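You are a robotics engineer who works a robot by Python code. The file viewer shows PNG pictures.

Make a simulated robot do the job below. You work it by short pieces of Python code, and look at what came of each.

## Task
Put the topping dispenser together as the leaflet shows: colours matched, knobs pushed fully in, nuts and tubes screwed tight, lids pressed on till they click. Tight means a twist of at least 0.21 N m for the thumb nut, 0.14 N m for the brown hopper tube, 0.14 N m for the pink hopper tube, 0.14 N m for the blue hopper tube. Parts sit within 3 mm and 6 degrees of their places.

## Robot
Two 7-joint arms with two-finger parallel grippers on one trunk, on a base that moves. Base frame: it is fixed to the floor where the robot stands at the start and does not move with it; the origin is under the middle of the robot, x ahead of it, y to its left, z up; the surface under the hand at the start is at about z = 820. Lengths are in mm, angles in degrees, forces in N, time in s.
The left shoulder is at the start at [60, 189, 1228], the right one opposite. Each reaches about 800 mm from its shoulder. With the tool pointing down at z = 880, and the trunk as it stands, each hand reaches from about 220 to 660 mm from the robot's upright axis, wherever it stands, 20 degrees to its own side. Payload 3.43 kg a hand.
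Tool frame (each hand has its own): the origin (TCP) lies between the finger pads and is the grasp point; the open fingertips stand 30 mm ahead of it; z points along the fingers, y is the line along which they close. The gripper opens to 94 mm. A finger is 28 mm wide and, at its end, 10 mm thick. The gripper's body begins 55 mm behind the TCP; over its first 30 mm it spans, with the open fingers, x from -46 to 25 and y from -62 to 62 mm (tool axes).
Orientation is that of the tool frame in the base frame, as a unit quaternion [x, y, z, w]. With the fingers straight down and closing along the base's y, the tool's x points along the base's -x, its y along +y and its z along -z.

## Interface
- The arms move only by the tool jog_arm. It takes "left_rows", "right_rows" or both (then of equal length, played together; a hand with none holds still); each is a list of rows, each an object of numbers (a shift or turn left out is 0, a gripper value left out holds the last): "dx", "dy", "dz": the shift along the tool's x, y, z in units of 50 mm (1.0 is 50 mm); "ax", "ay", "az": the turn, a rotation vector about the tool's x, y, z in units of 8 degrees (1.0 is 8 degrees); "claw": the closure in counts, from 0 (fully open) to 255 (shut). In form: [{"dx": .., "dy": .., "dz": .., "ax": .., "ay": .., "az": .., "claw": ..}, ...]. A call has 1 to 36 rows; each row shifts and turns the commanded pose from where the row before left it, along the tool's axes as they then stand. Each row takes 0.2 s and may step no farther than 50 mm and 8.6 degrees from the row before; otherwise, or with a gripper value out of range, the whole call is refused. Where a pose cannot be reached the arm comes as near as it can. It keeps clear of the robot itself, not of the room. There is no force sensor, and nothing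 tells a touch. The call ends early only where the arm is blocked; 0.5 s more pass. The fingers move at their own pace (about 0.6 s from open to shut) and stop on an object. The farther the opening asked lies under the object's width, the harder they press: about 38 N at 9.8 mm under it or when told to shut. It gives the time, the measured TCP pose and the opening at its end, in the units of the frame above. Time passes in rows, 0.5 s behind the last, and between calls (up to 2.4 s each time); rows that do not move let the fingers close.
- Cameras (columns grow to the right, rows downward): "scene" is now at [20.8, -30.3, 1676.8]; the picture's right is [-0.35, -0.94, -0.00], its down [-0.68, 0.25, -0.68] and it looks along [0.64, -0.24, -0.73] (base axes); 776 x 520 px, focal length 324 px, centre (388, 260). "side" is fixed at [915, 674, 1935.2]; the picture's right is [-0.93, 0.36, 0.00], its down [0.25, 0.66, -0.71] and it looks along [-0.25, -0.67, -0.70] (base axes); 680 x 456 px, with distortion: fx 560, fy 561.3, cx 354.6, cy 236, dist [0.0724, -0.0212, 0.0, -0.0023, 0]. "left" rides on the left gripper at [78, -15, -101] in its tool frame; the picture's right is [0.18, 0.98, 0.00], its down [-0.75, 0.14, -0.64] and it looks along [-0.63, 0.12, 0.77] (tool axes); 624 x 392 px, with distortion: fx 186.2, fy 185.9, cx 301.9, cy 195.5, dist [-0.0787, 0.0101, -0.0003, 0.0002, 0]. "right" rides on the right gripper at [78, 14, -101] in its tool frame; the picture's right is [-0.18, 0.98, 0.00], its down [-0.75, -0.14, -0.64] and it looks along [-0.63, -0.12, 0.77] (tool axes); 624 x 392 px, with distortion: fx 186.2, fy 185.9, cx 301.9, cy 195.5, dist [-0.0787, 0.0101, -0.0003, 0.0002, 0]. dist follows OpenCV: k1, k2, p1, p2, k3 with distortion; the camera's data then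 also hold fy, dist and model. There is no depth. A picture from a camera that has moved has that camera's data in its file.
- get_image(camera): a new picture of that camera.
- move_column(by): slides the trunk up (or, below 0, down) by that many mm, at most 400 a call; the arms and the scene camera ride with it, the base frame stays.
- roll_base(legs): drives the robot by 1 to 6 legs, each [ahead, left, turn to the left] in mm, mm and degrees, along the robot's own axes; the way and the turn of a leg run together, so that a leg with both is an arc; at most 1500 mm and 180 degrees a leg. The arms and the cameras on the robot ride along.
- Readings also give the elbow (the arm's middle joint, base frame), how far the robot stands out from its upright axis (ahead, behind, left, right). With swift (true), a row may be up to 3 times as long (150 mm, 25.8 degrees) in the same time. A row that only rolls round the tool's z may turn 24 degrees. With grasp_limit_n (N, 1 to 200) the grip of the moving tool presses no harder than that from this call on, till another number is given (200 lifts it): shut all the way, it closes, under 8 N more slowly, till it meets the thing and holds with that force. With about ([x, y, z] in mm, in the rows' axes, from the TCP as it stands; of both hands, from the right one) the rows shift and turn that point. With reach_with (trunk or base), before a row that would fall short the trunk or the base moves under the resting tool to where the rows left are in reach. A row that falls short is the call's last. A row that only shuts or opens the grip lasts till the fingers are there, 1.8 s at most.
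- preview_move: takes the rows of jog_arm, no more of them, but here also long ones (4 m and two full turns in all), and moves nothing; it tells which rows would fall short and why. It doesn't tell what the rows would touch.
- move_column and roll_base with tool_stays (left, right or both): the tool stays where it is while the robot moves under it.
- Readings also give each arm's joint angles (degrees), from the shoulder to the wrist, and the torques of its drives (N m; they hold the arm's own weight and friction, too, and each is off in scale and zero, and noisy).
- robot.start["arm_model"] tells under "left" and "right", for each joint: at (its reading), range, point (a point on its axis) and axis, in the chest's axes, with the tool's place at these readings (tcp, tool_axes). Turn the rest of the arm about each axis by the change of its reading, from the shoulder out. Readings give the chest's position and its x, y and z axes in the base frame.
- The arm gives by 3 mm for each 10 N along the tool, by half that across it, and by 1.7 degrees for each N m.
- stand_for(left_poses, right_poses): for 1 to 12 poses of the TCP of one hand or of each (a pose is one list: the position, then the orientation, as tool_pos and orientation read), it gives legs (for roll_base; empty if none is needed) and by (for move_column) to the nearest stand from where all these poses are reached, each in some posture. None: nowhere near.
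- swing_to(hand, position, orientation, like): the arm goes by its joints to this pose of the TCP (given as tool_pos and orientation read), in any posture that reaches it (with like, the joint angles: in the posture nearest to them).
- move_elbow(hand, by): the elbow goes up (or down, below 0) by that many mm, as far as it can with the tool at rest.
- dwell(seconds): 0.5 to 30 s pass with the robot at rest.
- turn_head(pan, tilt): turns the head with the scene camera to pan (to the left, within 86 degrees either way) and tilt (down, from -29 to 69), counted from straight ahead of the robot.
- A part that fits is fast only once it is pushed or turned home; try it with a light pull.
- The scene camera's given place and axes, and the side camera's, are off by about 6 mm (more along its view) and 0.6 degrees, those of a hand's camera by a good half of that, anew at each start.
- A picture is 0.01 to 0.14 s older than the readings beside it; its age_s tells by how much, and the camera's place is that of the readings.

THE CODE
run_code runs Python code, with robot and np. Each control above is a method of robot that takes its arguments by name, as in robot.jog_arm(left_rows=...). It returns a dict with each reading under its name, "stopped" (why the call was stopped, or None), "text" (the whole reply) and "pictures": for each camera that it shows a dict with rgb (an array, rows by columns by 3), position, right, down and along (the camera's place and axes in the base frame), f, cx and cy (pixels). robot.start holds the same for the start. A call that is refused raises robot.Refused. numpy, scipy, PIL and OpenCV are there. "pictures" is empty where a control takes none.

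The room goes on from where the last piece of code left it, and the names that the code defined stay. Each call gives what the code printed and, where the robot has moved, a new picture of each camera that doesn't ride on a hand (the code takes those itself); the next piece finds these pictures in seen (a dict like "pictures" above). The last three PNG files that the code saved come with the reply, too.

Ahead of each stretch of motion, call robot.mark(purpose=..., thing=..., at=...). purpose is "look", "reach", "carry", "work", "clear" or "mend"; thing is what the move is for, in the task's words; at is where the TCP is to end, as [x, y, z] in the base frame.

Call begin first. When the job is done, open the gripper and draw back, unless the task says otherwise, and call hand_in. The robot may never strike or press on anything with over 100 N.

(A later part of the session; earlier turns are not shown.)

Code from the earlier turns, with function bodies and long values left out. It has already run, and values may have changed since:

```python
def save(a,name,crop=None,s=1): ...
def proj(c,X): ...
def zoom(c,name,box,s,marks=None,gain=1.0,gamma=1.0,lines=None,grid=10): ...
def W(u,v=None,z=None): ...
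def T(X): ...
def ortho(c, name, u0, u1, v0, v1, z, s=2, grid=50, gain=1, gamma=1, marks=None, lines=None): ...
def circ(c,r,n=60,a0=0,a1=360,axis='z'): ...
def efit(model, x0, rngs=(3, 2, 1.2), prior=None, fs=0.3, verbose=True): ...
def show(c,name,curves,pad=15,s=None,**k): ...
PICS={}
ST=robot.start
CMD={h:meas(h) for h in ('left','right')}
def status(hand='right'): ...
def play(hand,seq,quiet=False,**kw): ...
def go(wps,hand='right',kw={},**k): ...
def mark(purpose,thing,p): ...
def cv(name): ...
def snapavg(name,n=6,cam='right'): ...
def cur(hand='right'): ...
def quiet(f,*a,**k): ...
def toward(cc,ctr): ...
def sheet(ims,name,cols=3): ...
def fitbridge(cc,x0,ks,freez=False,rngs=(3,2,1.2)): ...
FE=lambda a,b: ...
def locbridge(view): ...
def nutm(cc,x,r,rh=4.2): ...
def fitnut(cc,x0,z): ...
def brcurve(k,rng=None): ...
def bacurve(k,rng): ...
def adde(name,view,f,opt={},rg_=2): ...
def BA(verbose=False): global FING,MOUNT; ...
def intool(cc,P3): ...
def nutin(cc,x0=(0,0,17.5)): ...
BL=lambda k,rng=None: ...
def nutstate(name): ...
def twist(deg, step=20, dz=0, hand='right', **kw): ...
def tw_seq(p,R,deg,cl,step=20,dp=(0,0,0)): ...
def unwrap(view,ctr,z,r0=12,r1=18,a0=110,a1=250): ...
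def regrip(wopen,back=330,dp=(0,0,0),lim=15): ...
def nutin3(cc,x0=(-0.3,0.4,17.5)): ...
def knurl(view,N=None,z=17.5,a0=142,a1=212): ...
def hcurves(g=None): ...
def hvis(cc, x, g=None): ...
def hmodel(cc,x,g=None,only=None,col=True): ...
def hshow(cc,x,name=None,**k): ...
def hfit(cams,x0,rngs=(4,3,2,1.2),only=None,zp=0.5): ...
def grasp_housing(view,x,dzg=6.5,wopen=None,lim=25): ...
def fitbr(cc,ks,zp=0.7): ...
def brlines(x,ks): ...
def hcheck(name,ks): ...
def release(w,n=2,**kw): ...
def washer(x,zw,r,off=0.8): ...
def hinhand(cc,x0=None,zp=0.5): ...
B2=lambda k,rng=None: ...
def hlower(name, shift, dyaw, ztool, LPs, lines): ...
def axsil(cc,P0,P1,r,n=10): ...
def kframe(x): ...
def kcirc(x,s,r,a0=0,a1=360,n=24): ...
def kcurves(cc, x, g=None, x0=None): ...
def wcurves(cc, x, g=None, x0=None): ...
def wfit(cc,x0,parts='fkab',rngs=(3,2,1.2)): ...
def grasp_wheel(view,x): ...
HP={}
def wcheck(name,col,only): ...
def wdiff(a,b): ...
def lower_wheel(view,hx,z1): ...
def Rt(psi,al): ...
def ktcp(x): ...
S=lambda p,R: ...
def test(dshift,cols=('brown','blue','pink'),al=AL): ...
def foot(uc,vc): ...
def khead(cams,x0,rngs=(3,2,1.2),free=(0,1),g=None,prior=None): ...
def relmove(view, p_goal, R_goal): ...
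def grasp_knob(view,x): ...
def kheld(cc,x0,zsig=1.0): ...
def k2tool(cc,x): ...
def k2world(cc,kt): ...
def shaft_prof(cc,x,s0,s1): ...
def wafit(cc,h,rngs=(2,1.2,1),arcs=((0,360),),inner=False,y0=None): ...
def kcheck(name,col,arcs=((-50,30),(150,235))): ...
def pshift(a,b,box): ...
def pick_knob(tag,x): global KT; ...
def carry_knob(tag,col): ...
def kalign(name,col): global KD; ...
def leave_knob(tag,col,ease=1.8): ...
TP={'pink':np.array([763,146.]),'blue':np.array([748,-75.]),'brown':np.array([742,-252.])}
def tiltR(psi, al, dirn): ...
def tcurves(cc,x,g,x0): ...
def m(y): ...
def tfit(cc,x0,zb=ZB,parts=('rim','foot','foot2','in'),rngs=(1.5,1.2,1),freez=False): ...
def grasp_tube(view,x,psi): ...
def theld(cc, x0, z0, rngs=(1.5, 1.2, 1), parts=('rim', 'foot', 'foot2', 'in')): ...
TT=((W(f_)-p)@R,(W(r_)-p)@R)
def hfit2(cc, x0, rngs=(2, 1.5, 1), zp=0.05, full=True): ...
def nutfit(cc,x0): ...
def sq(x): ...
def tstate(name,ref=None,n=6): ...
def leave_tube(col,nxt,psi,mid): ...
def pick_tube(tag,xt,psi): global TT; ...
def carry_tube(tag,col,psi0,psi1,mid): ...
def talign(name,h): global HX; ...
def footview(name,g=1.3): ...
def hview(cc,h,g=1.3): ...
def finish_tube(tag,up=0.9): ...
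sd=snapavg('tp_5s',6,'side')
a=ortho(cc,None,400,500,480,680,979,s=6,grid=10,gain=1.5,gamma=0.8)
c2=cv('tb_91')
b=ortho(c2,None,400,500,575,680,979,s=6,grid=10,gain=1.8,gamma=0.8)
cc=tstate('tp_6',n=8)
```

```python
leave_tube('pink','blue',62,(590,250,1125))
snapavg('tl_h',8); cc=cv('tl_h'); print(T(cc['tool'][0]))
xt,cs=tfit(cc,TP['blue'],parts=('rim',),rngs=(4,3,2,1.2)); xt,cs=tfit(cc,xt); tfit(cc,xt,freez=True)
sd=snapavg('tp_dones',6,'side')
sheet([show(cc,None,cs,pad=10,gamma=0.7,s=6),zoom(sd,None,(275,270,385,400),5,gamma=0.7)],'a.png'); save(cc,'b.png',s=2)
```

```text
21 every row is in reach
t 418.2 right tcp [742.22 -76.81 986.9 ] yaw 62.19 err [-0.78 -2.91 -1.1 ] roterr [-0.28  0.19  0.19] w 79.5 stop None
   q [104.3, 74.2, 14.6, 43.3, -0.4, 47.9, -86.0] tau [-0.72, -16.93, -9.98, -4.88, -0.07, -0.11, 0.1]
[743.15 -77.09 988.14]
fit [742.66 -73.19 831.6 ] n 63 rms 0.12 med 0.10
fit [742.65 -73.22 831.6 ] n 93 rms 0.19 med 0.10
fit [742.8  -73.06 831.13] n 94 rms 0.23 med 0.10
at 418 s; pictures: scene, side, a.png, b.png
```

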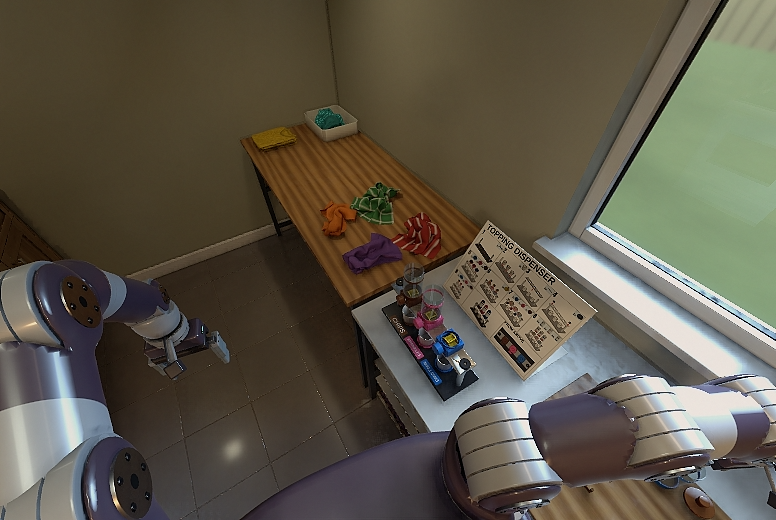

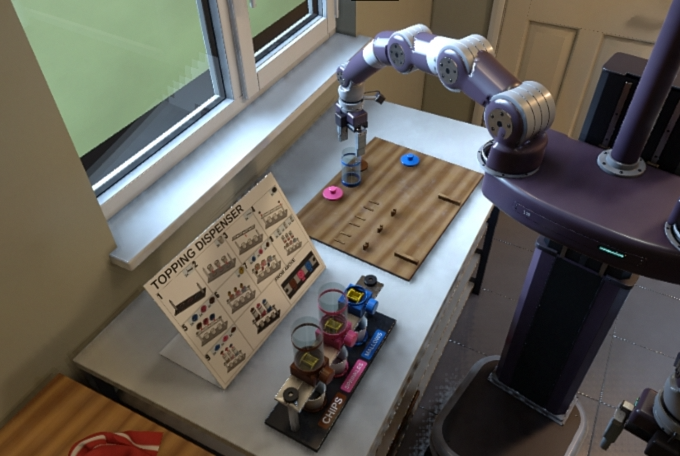

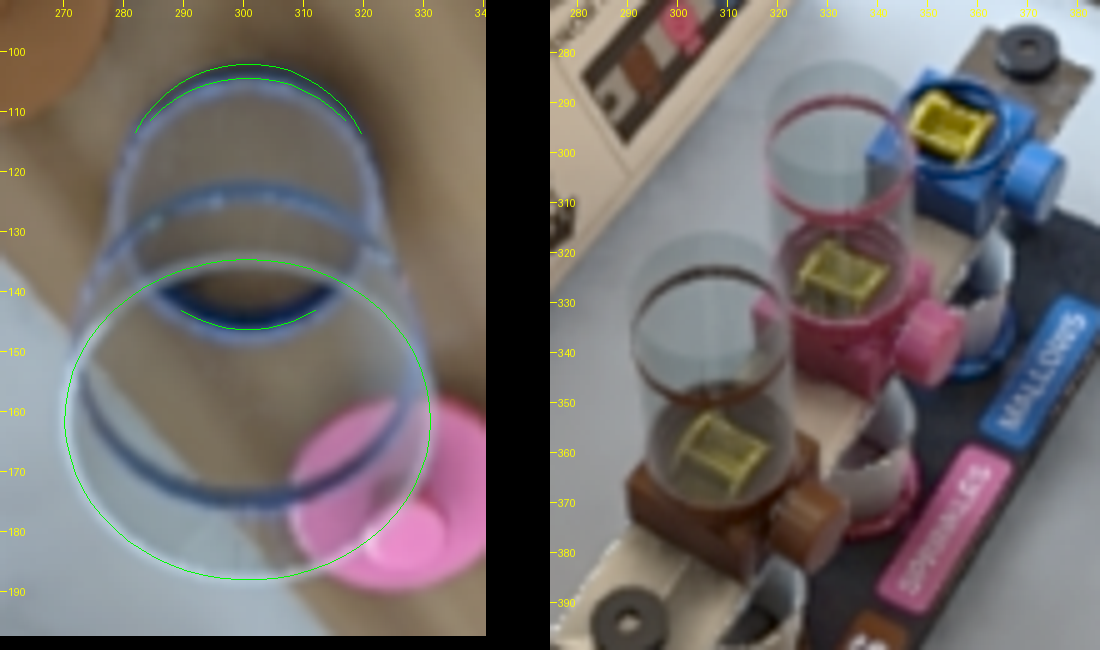

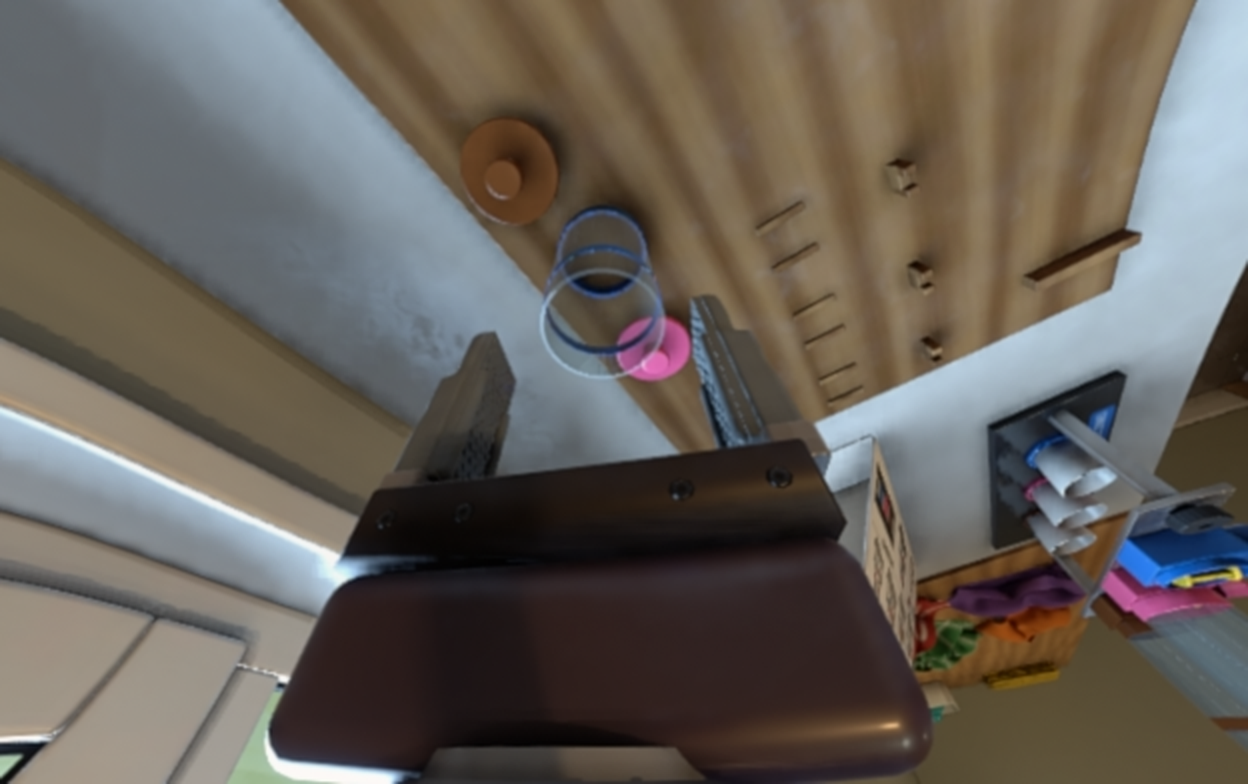

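```python
im=pick_tube('tl',xt,62)
if abs(ST['right_gripper_width']-58.7)<1:
    a=carry_tube('tl','blue',62,215,(590,220,1115))
    if a:
        cc=cv('tl_1'); sheet([hview(cc,HP['blue'],1.2),footview('tl_1',1.2)],'a.png'); im.save('b.png'); nutfit(cc,[457,364.4,15.3])
```

```text
every row is in reach
t 421.3 right tcp [744.22 -72.06 931.3 ] yaw 62.07 err [ 1.72 -2.03 -0.06] roterr [0.09 0.28 0.17] w 58.9 stop None
   q [104.1, 86.9, 10.5, 34.5, 0.6, 48.3, -86.5] tau [0.04, -17.03, -10.25, -5.37, -0.08, -0.05, 0.04]
[743.69 -71.83 930.86]
fit [743.03 -72.16 742.35 -72.74 832.33] n 96 rms 0.30 med 0.12
(array([ 1.21, -0.02, 98.53]), array([  1.35,   0.81, -11.4 ]))
25 every row is in reach
t 427.1 right tcp [ 458.92  434.64 1099.  ] yaw -145.15 err [ 0.49 -2.28  0.  ] roterr [-0.31  0.34 -0.15] w 58.9 stop None
   q [25.7, 21.5, 38.0, 96.1, 0.4, 24.6, -160.9] tau [-0.19, -11.54, -8.27, -3.18, -0.06, -0.16, 0.04]
fit [458.77 433.34 979.    -0.15] n 49 rms 0.43 med 0.37
foot [ 460.11  434.2  1000.6 ] housing [458.77 433.34 979.    -0.15] d [-1.34 -0.86]
fit [ 459.99  433.42  460.11  434.2  1003.38] n 31 rms 0.55 med 0.21
[ 0.65  0.55 95.76]
fit [456.31 364.01  15.38] n 32 rms 0.67 med 0.34
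at 427 s; pictures: scene, side, a.png, b.png
```

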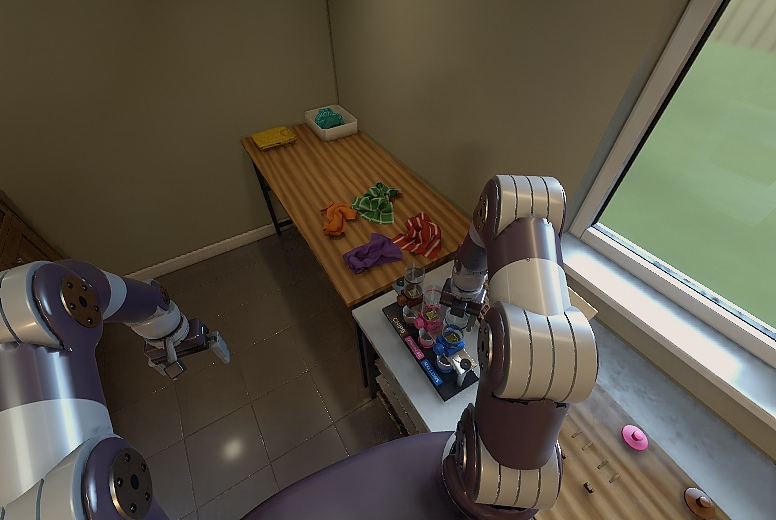

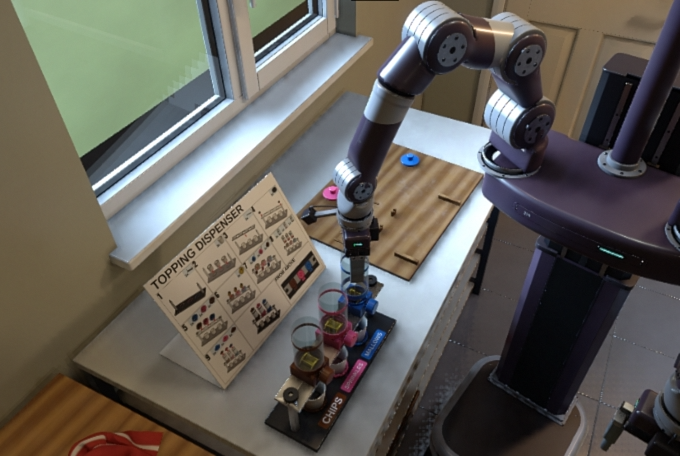

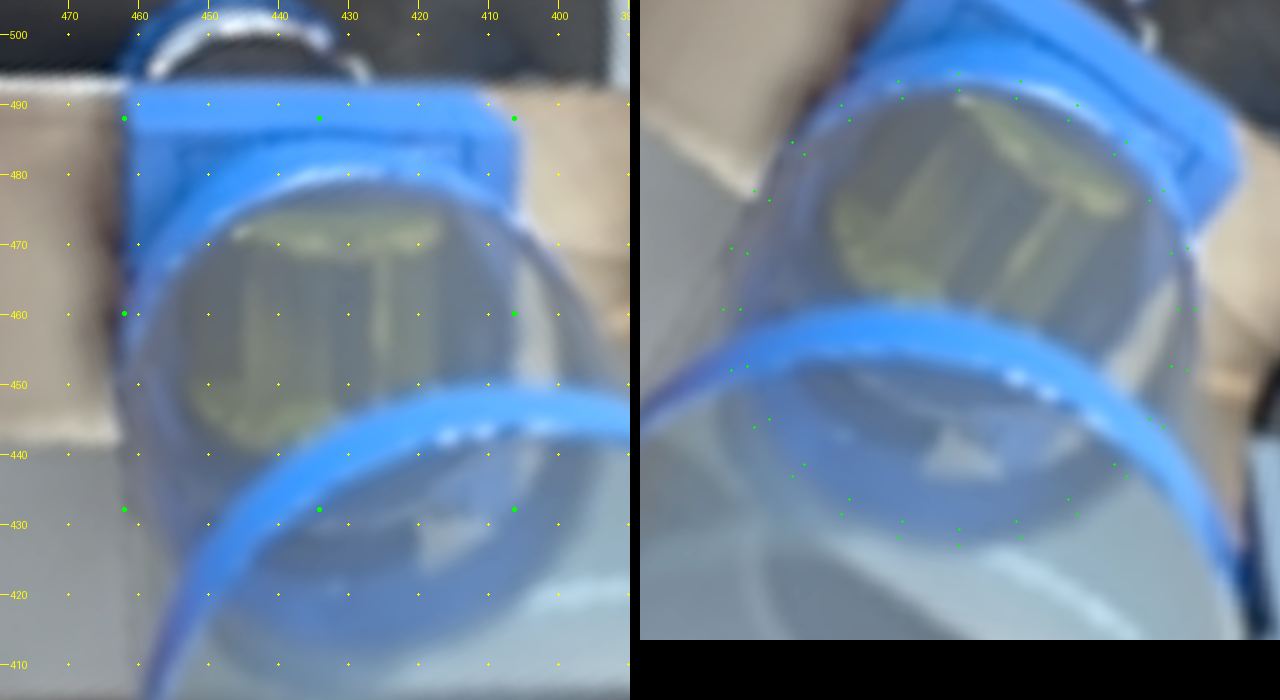

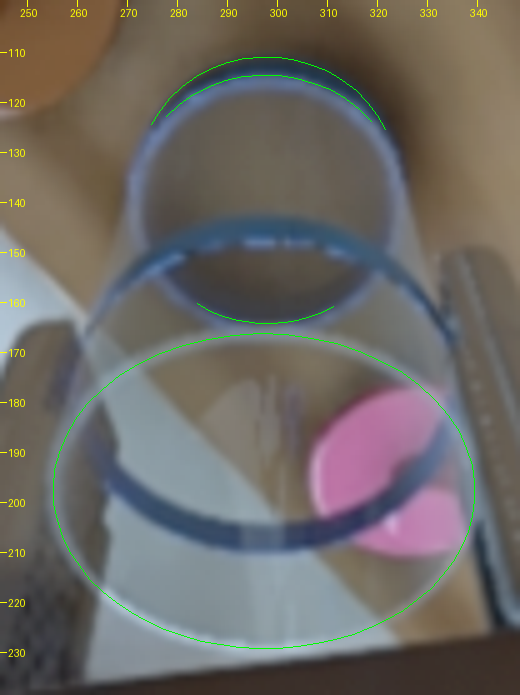

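```python
p0=cur(); go([(p0+[-1.5,-0.75,-8],None),(p0+[-1.5,-0.75,-16.6],None)],v=5,acc=4,blend=2,vend=1.5)
cc=tstate('tl_2'); sd=snapavg('tl_2s',6,'side')
sheet([hview(cc,HP['blue'],1.1),zoom(sd,None,(320,262,390,332),9,gamma=0.7)],'a.png')
```

```text
t 428.5 right tcp [ 457.7   433.85 1082.6 ] yaw -145.15 err [ 0.77 -2.32  0.2 ] roterr [-0.32  0.18 -0.15] w 58.9 stop None
   q [25.5, 23.5, 39.0, 95.3, 0.2, 22.5, -160.5] tau [0.36, -9.87, -7.35, -3.2, -0.07, -0.26, 0.01]
tl_2 foot [458.19 433.9  984.59] J7 -160.5 tau2 -9.87 tau3 -7.35 tau7 0.01
at 429 s; pictures: scene, side, a.png
```

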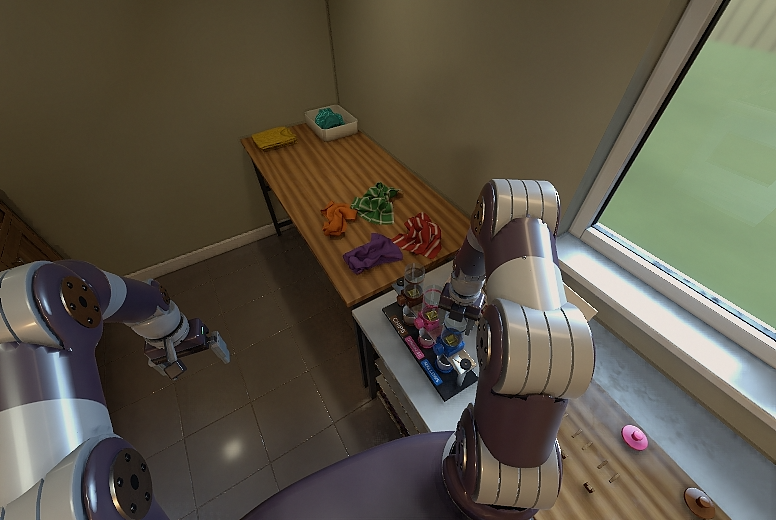

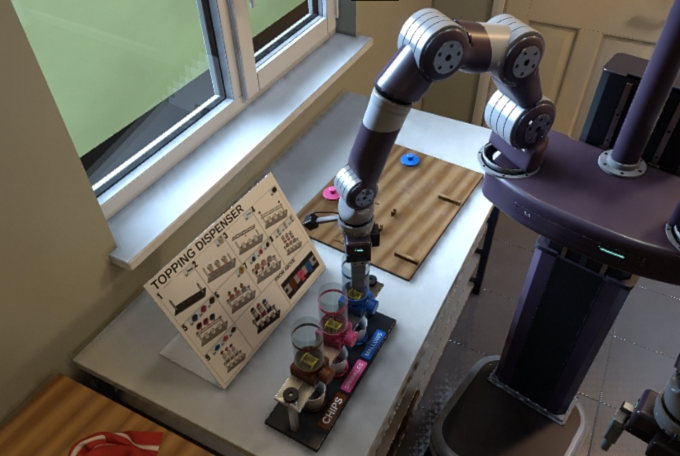

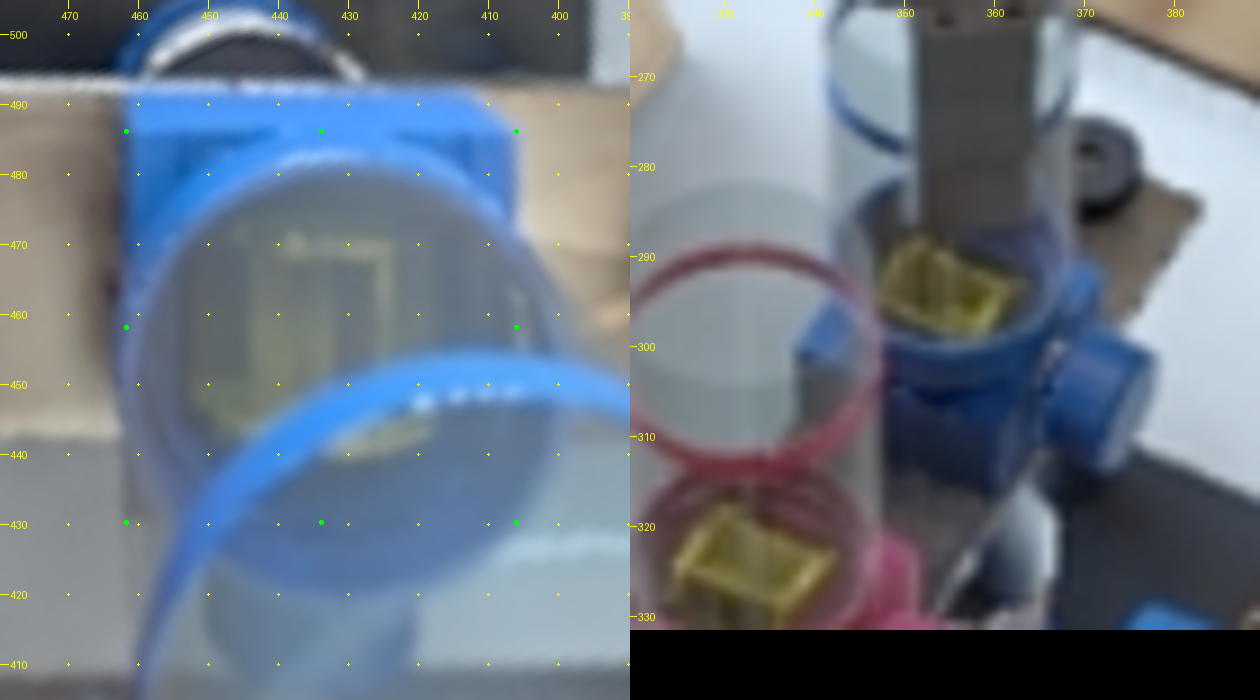

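```python
mark('work','blue hopper tube',(458.5,434.5,1078))
off=np.array([1.25,0.15,0]); p,R=CMD['right']; ax=p+R@off
seq=[(q-R2@off,R2,c_) for q,R2,c_ in tw_seq(ax,R,324,255,20,dp=(-0.4,0.3,-2.7))]
play('right',seq,quiet=True); cc=tstate('tl_3'); status()
sd=snapavg('tl_3s',6,'side')
sheet([hview(cc,HP['blue'],1.1),zoom(sd,None,(320,262,390,332),9,gamma=0.7)],'a.png')
```

```text
tl_3 foot [458.42 434.85 981.77] J7 162.9 tau2 -10.06 tau3 -7.64 tau7 0.09
t 432.6 right tcp [ 459.21  434.52 1080.5 ] yaw -109.00 err [ 2.12 -1.41  0.8 ] roterr [-0.08  0.31  0.  ] w 58.4 stop None
   q [25.7, 24.6, 38.1, 95.7, 0.8, 21.8, 162.9] tau [0.28, -10.06, -7.64, -3.03, -0.06, -0.06, 0.09]
at 433 s; pictures: scene, side, a.png
```

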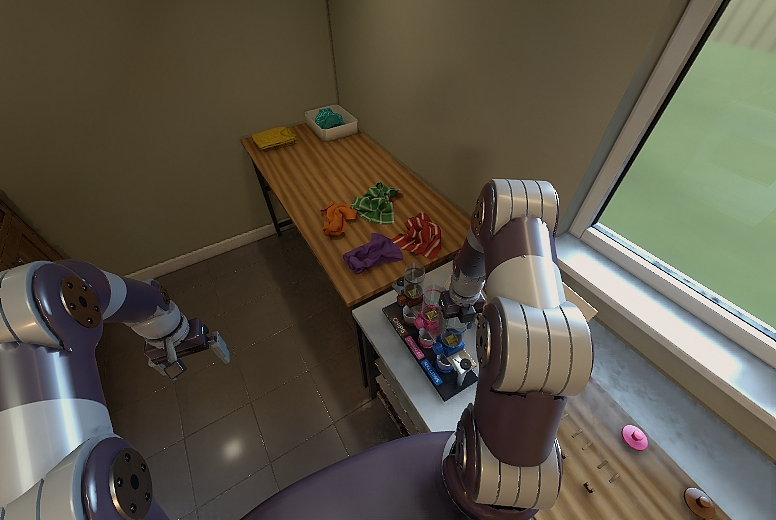

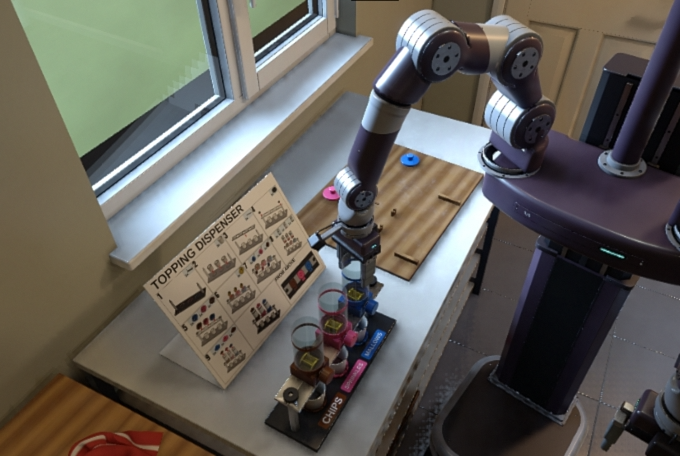

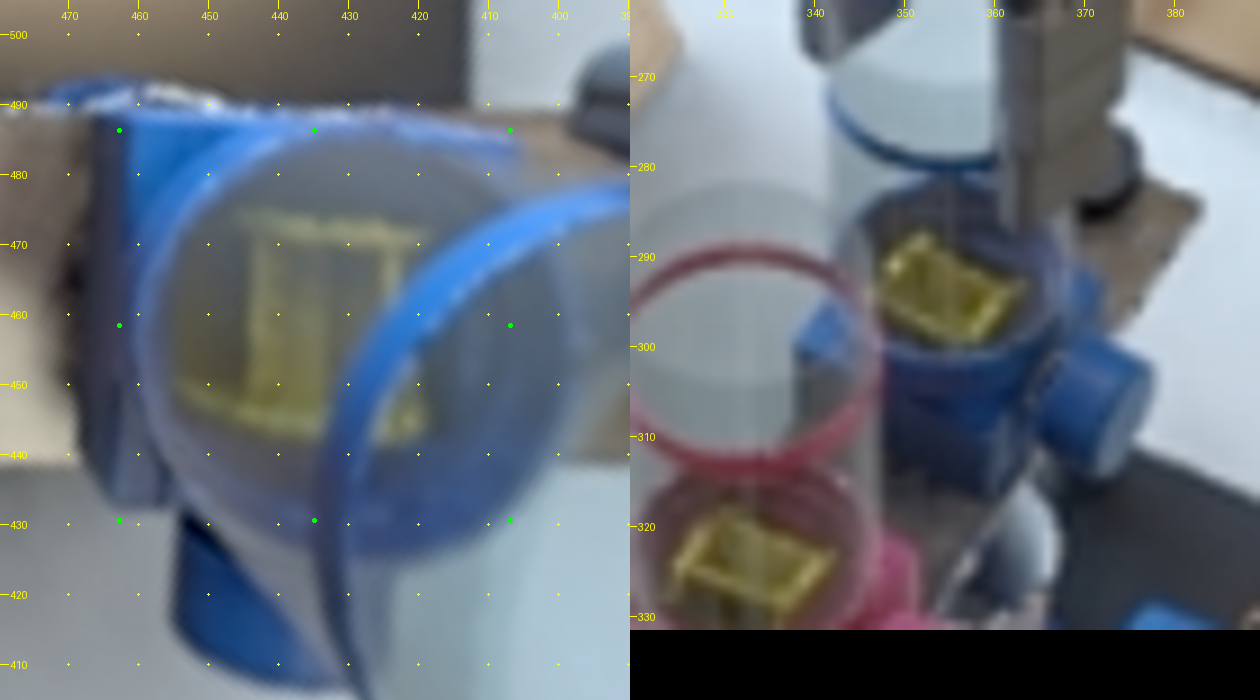

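```python
p,R=CMD['right']; dp=T(R@off)+[0,0,1.0]
regrip(70,back=322,dp=dp,lim=10)
TT=(np.array([0,0.2,TT[0][2]]),TT[1])
twist(200,step=20,dz=-2.2,quiet=True); cc=tstate('tl_4',n=2)
for i in range(3):
    if ST['right_joint torques'][6]>0.30: break
    twist(42,step=14,dz=-0.35,quiet=True); cc=tstate('tl_5%d'%i,n=2)
status()
snapavg('tl_5',10); cc=cv('tl_5')
ortho(cc,'a.png',400,500,385,585,979,s=6,grid=10,gain=1.5,gamma=0.8)
```

```text
t 437.7 right tcp [ 458.99  434.72 1080.9 ] yaw -147.11 err [ 1.35 -2.35  0.2 ] roterr [-0.14  0.33 -0.11] w 58.9 stop None
   q [25.6, 24.6, 38.0, 95.6, 0.2, 21.9, -158.5] tau [0.31, -10.99, -8.19, -3.29, -0.02, -0.09, 0.04]
tl_4 foot [458.95 434.6  980.16] J7 41.6 tau2 -11.40 tau3 -8.41 tau7 0.11
tl_50 foot [458.02 433.75 980.84] J7 82.3 tau2 -11.27 tau3 -8.22 tau7 0.48
t 441.1 right tcp [ 458.69  433.92 1079.8 ] yaw -28.31 err [ 1.05 -3.15  1.65] roterr [-0.06  0.34  0.69] w 59.0 stop None
   q [25.6, 25.2, 37.5, 96.0, 0.5, 21.4, 82.3] tau [0.91, -11.27, -8.22, -3.42, 0.3, -0.31, 0.48]
at 441 s; pictures: scene, side, a.png
```

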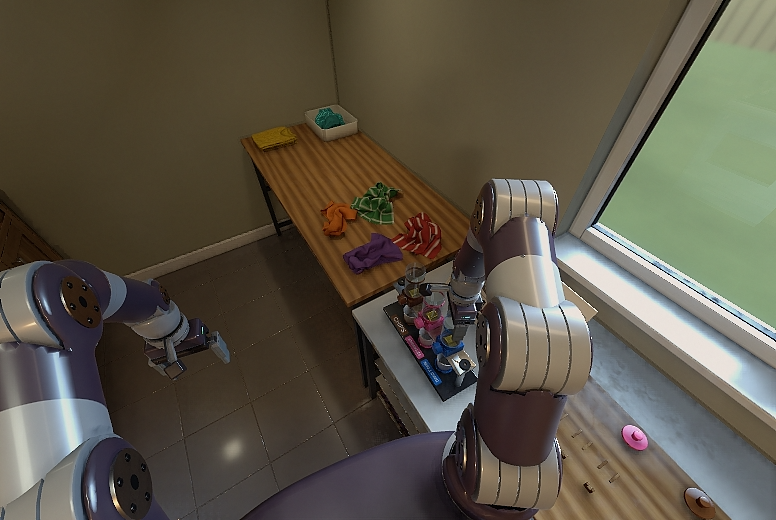

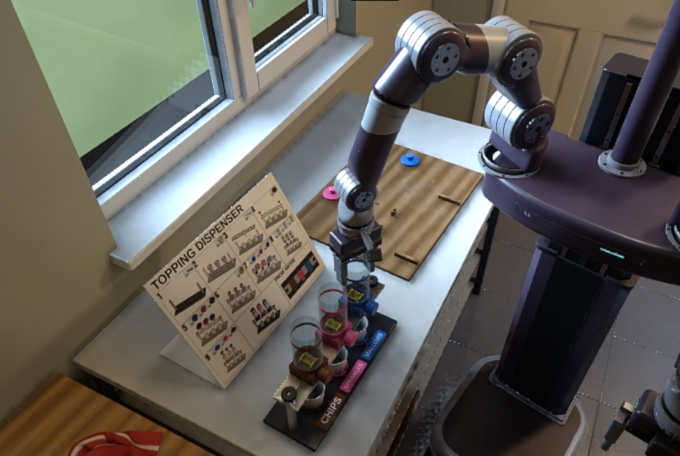

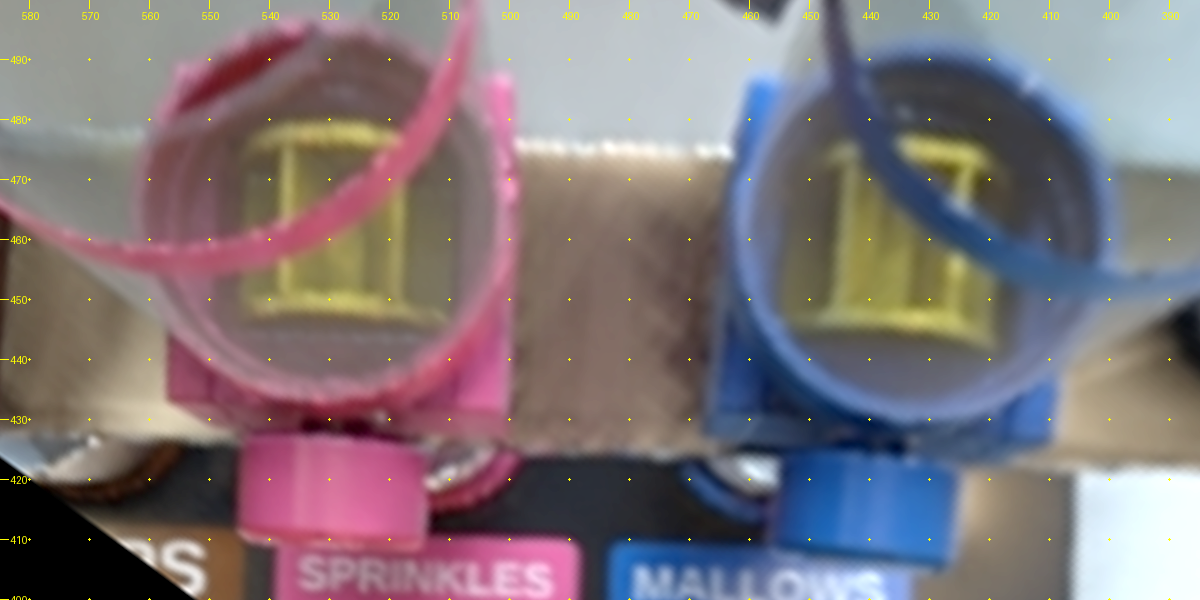

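```python
twist(-4.3,step=2.2,dz=0.3)
cc=tstate('tl_6',n=10)
ortho(cc,'a.png',400,500,385,585,979,s=6,grid=10,gain=1.5,gamma=0.8)
sd=snapavg('tl_6s',6,'side')
print('nutL',pshift('tp_dones','tl_6s',(276,384,304,406)),'base',pshift('tp_dones','tl_6s',(262,410,335,454)),'label',pshift('tp_dones','tl_6s',(362,325,398,358)))
nutfit(cc,[457,364.4,15.3])
def nutfit2(cc,x0):
    y,E=efit(lambda y:[(cc,circ((y[0],y[1],965.0),15.35,40),{})],x0,rngs=(5,3,2,1.2,1)); return y
n1=nutfit2(cc,[455,364.4]); n2=nutfit2(cc,[464,693.5]); print(np.degrees(np.arctan2(n1[0]-n2[0],n2[1]-n1[1])))
show(cc,'b.png',[circ((*n1,965),15.35),circ((*n2,965),15.35)],gamma=0.7)
```

```text
t 441.8 right tcp [ 458.79  435.55 1077.8 ] yaw -24.73 err [ 1.14 -1.51 -0.65] roterr [-0.1   0.45 -0.03] w 58.4 stop None
   q [25.7, 25.4, 37.4, 95.7, 0.6, 21.8, 78.5] tau [-0.34, -11.63, -7.91, -2.93, -0.07, -0.09, 0.12]
tl_6 foot [459.23 434.86 979.51] J7 78.5 tau2 -11.63 tau3 -7.91 tau7 0.12
nutL (array([-1.77, -0.94], dtype=float32), 0.982) base (array([-1.63, -0.72], dtype=float32), 0.989) label (array([0.34, 0.48], dtype=float32), 0.94)
fit [454.5  364.98  15.04] n 24 rms 0.48 med 0.27
fit [453.9  365.33] n 29 rms 0.71 med 0.69
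numpy/_core/_methods.py:222: RuntimeWarning: Degrees of freedom <= 0 for slice
  ret = _var(a, axis=axis, dtype=dtype, out=out, ddof=ddof,
numpy/_core/_methods.py:180: RuntimeWarning: invalid value encountered in divide
  arrmean = um.true_divide(arrmean, div, out=arrmean,
numpy/_core/_methods.py:214: RuntimeWarning: invalid value encountered in scalar divide
  ret = ret.dtype.type(ret / rcount)
numpy/_core/fromnumeric.py:3860: RuntimeWarning: Mean of empty slice.
  return _methods._mean(a, axis=axis, dtype=dtype,
numpy/_core/_methods.py:144: RuntimeWarning: invalid value encountered in scalar divide
  ret = ret.dtype.type(ret / rcount)
fit [464.  693.5] n 0 rms nan med nan
-1.7626830744189026
at 442 s; pictures: scene, side, a.png, b.png
```

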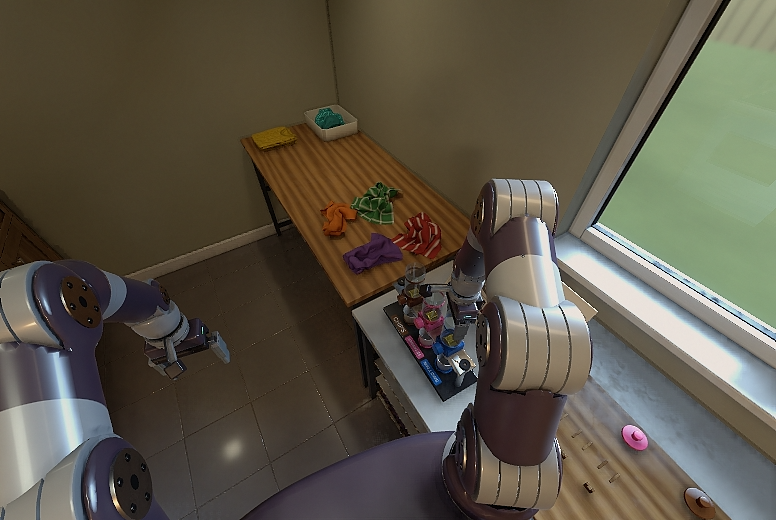

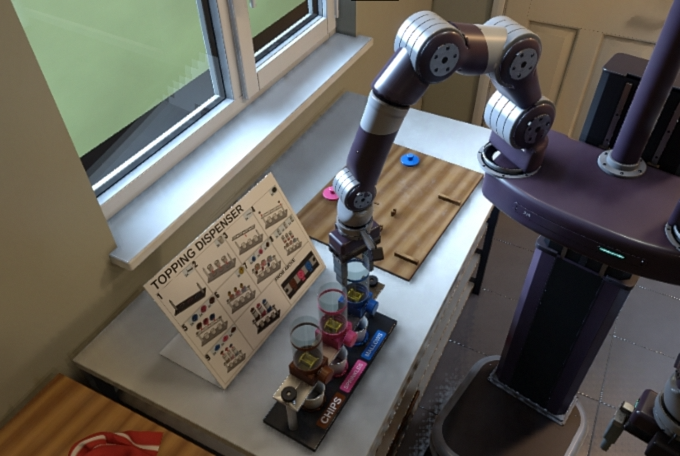

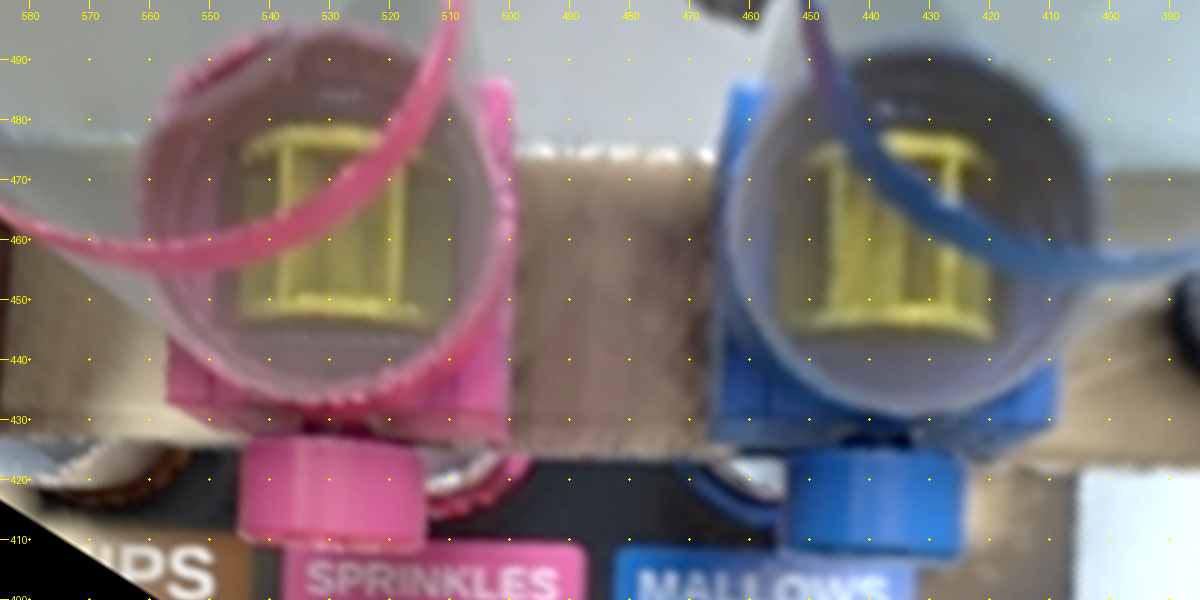

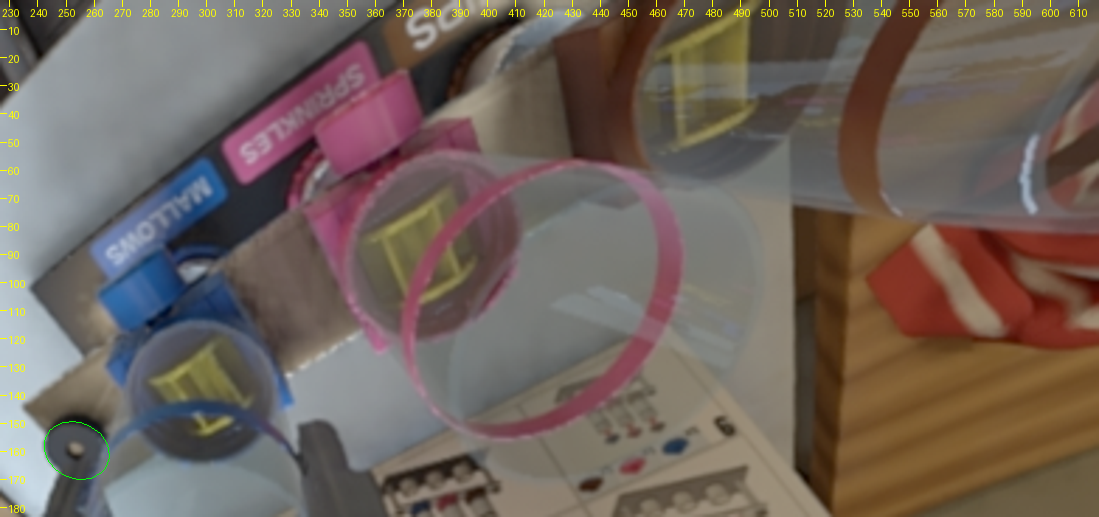

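```python
LPOS={'pink':np.array([758,14.]),'brown':np.array([758,-153.]),'blue':np.array([621.3,-250.])}
def lview(v,col,s=None):
    cc=cv(v); u,v_=LPOS[col]; uv=proj(cc,W(np.concatenate([circ((u,v_,z),34) for z in (831,862)])))
    box=(max(0,uv[:,0].min()-3),max(0,uv[:,1].min()-3),min(624,uv[:,0].max()+3),min(392,uv[:,1].max()+3))
    return zoom(cc,None,box,520/max(box[2]-box[0],box[3]-box[1]),gamma=0.7)
ims=[]
for v,col in [('tl_h','brown'),('tl_g','brown'),('w2_g','pink'),('w1_g','pink'),('kb_h','blue'),('kp_h','blue')]:
    try: ims.append(lview(v,col))
    except Exception as e: print(v,e)
sheet(ims,'a.png')
zoom(np.rot90(PICS['tb_1']['rgb'],1).copy(),'b.png',(0,0,150,220),5,gamma=0.8,grid=0)
```

```text
at 442 s; pictures: a.png, b.png
```

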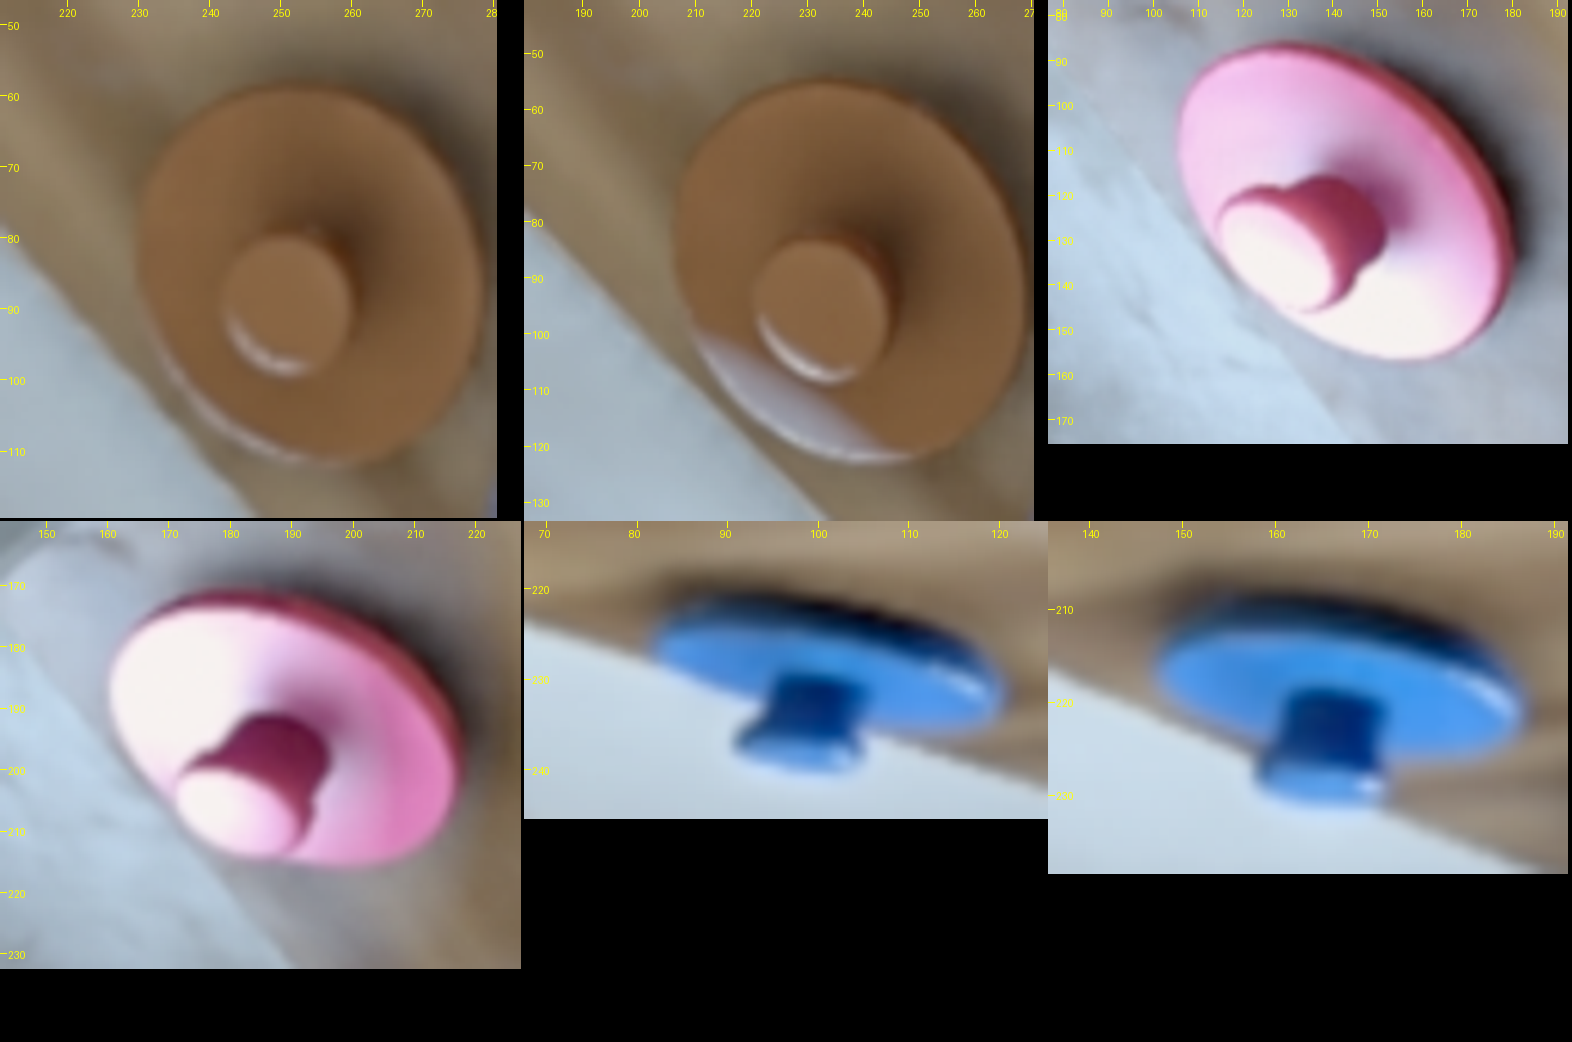

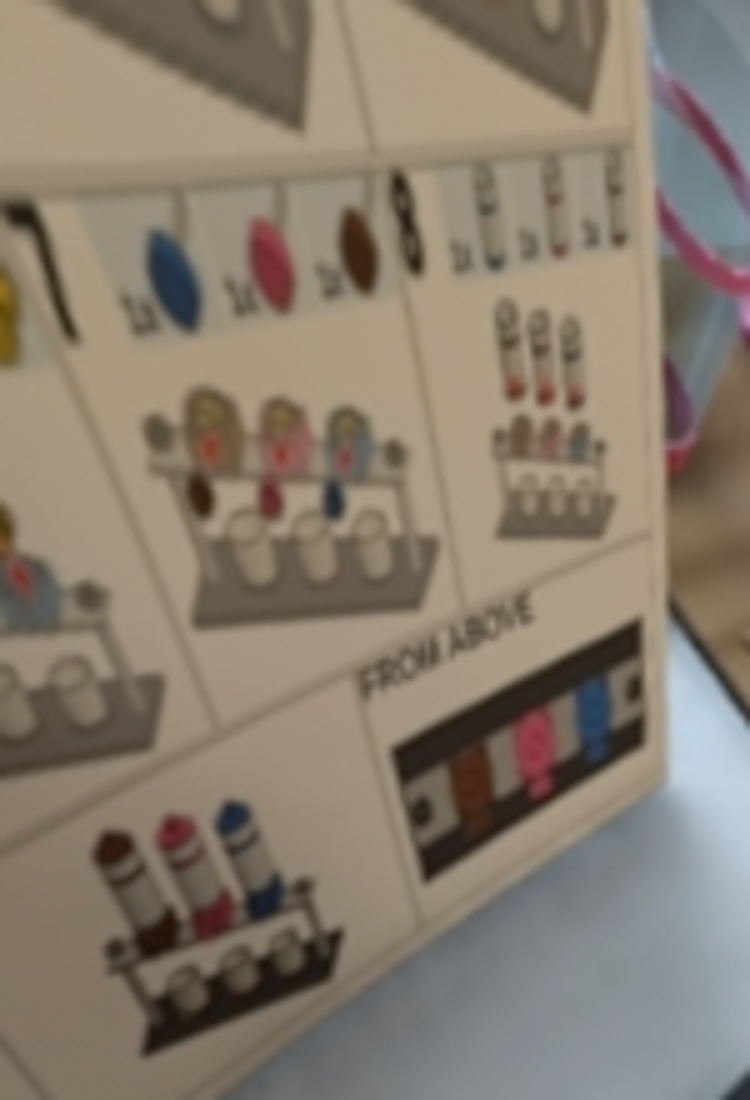

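```python
def lcurves(cc,x,g,x0):
    # x: (u,v,z of the plate's top); g: R, plate thickness, stem r, cap r, cap height
    an=toward(cc,x0); u,v,z=x[:3]
    return {'far':circ((u,v,z),g[0],16,an+95,an+150),'far2':circ((u,v,z),g[0],16,an-150,an-95),
            'low':circ((u,v,z-g[1]),g[0],20,an-60,an+60),
            'stem':circ((u,v,z),g[2],10,an-55,an+55),
            'cap':circ((u,v,z+g[4]),g[3],14,an+100,an+260),'capn':circ((u,v,z+g[4]),g[3]-0.5,10,an-50,an+50)}
vs=['w2_g','w1_g','w1_h','w2_h','w3_g']
y0=np.r_[757,13,841.5,31,4,8,10,17]
ims=[show(cv(v),None,list(lcurves(cv(v),y0[:3],y0[3:],y0[:3]).values()),pad=5,s=6,gamma=0.7) for v in vs[:4]]
sheet(ims,'a.png',2)
```

```text
at 442 s; pictures: a.png
```

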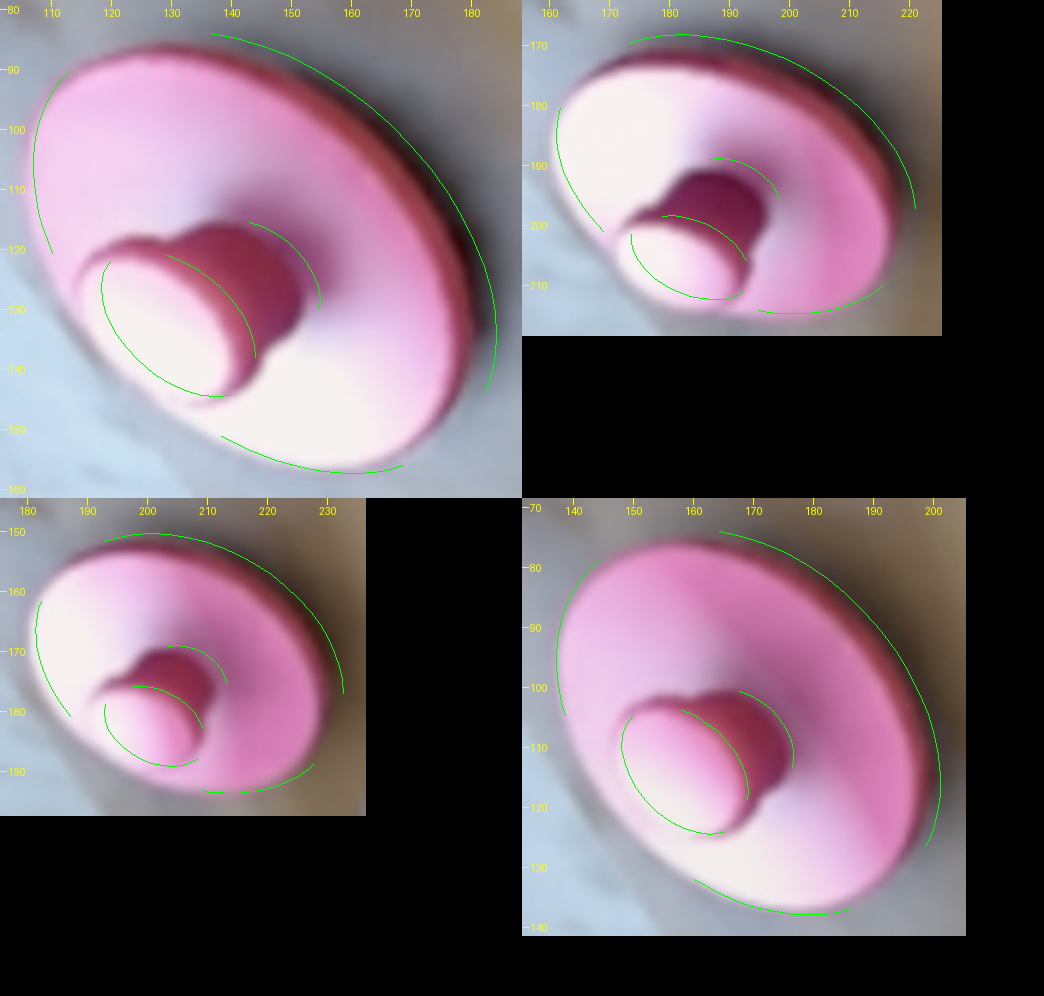

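```python
vs=['w2_g','w1_g','w1_h','w2_h','tp_h','tl_h']
vs=[v for v in vs if 10<proj(cv(v),W(np.array([757,13,845.])))[1]<215]; print(vs)
vs=[v for v in vs if v not in('tl_h',)]
red=dict(chan=[1,-0.5,-0.5])
y0=np.r_[757.5,13.5,843.5,30.3,3,8,10.2,16.5,np.zeros(2*len(vs))]
def m(y):
    L_=[]
    for i,v in enumerate(vs):
        cc=cv(v); x=y[:3]+[y[8+2*i],y[9+2*i],0]
        L_+=[(cc,P,red if k=='low' else {}) for k,P in lcurves(cc,x,y[3:8],y0).items()]
    return L_
y,E=efit(m,y0,rngs=(2,1.5,1.2,1),prior=[9,9,5,2,2,2,2,3]+[0.25]*(2*len(vs))); LG=y[3:8]; ZL=y[2]
ims=[show(cv(v),None,list(lcurves(cv(v),y[:3]+[y[8+2*i],y[9+2*i],0],LG,y0).values()),pad=5,s=6,gamma=0.7) for i,v in enumerate(vs)]
for v in ['kb_h','kp_h']:
    cc=cv(v); xx,E=efit(lambda x:[(cc,P,{}) for k,P in lcurves(cc,np.r_[x,ZL],LG,LPOS['blue']).items() if k!='low'],LPOS['blue'],prior=[9,9]); 
    ims.append(show(cc,None,list(lcurves(cc,np.r_[xx,ZL],LG,xx).values())+[circ((*xx,831.6),27)],pad=5,s=10,gamma=0.7))
sheet(ims,'a.png',3)
```

```text
['w2_g', 'w1_g', 'w1_h', 'w2_h', 'tp_h', 'tl_h']
fit [759.07  12.96 843.22  29.13   6.66   8.64  10.11  16.68   0.01  -0.3    0.58   0.7    0.28  -0.33  -1.61  -0.07  -0.25   0.45] n 411 rms 0.36 med 0.18
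fit [ 628.19 -256.01] n 59 rms 0.47 med 0.16
fit [ 624.25 -252.08] n 59 rms 0.37 med 0.14
at 442 s; pictures: a.png
```

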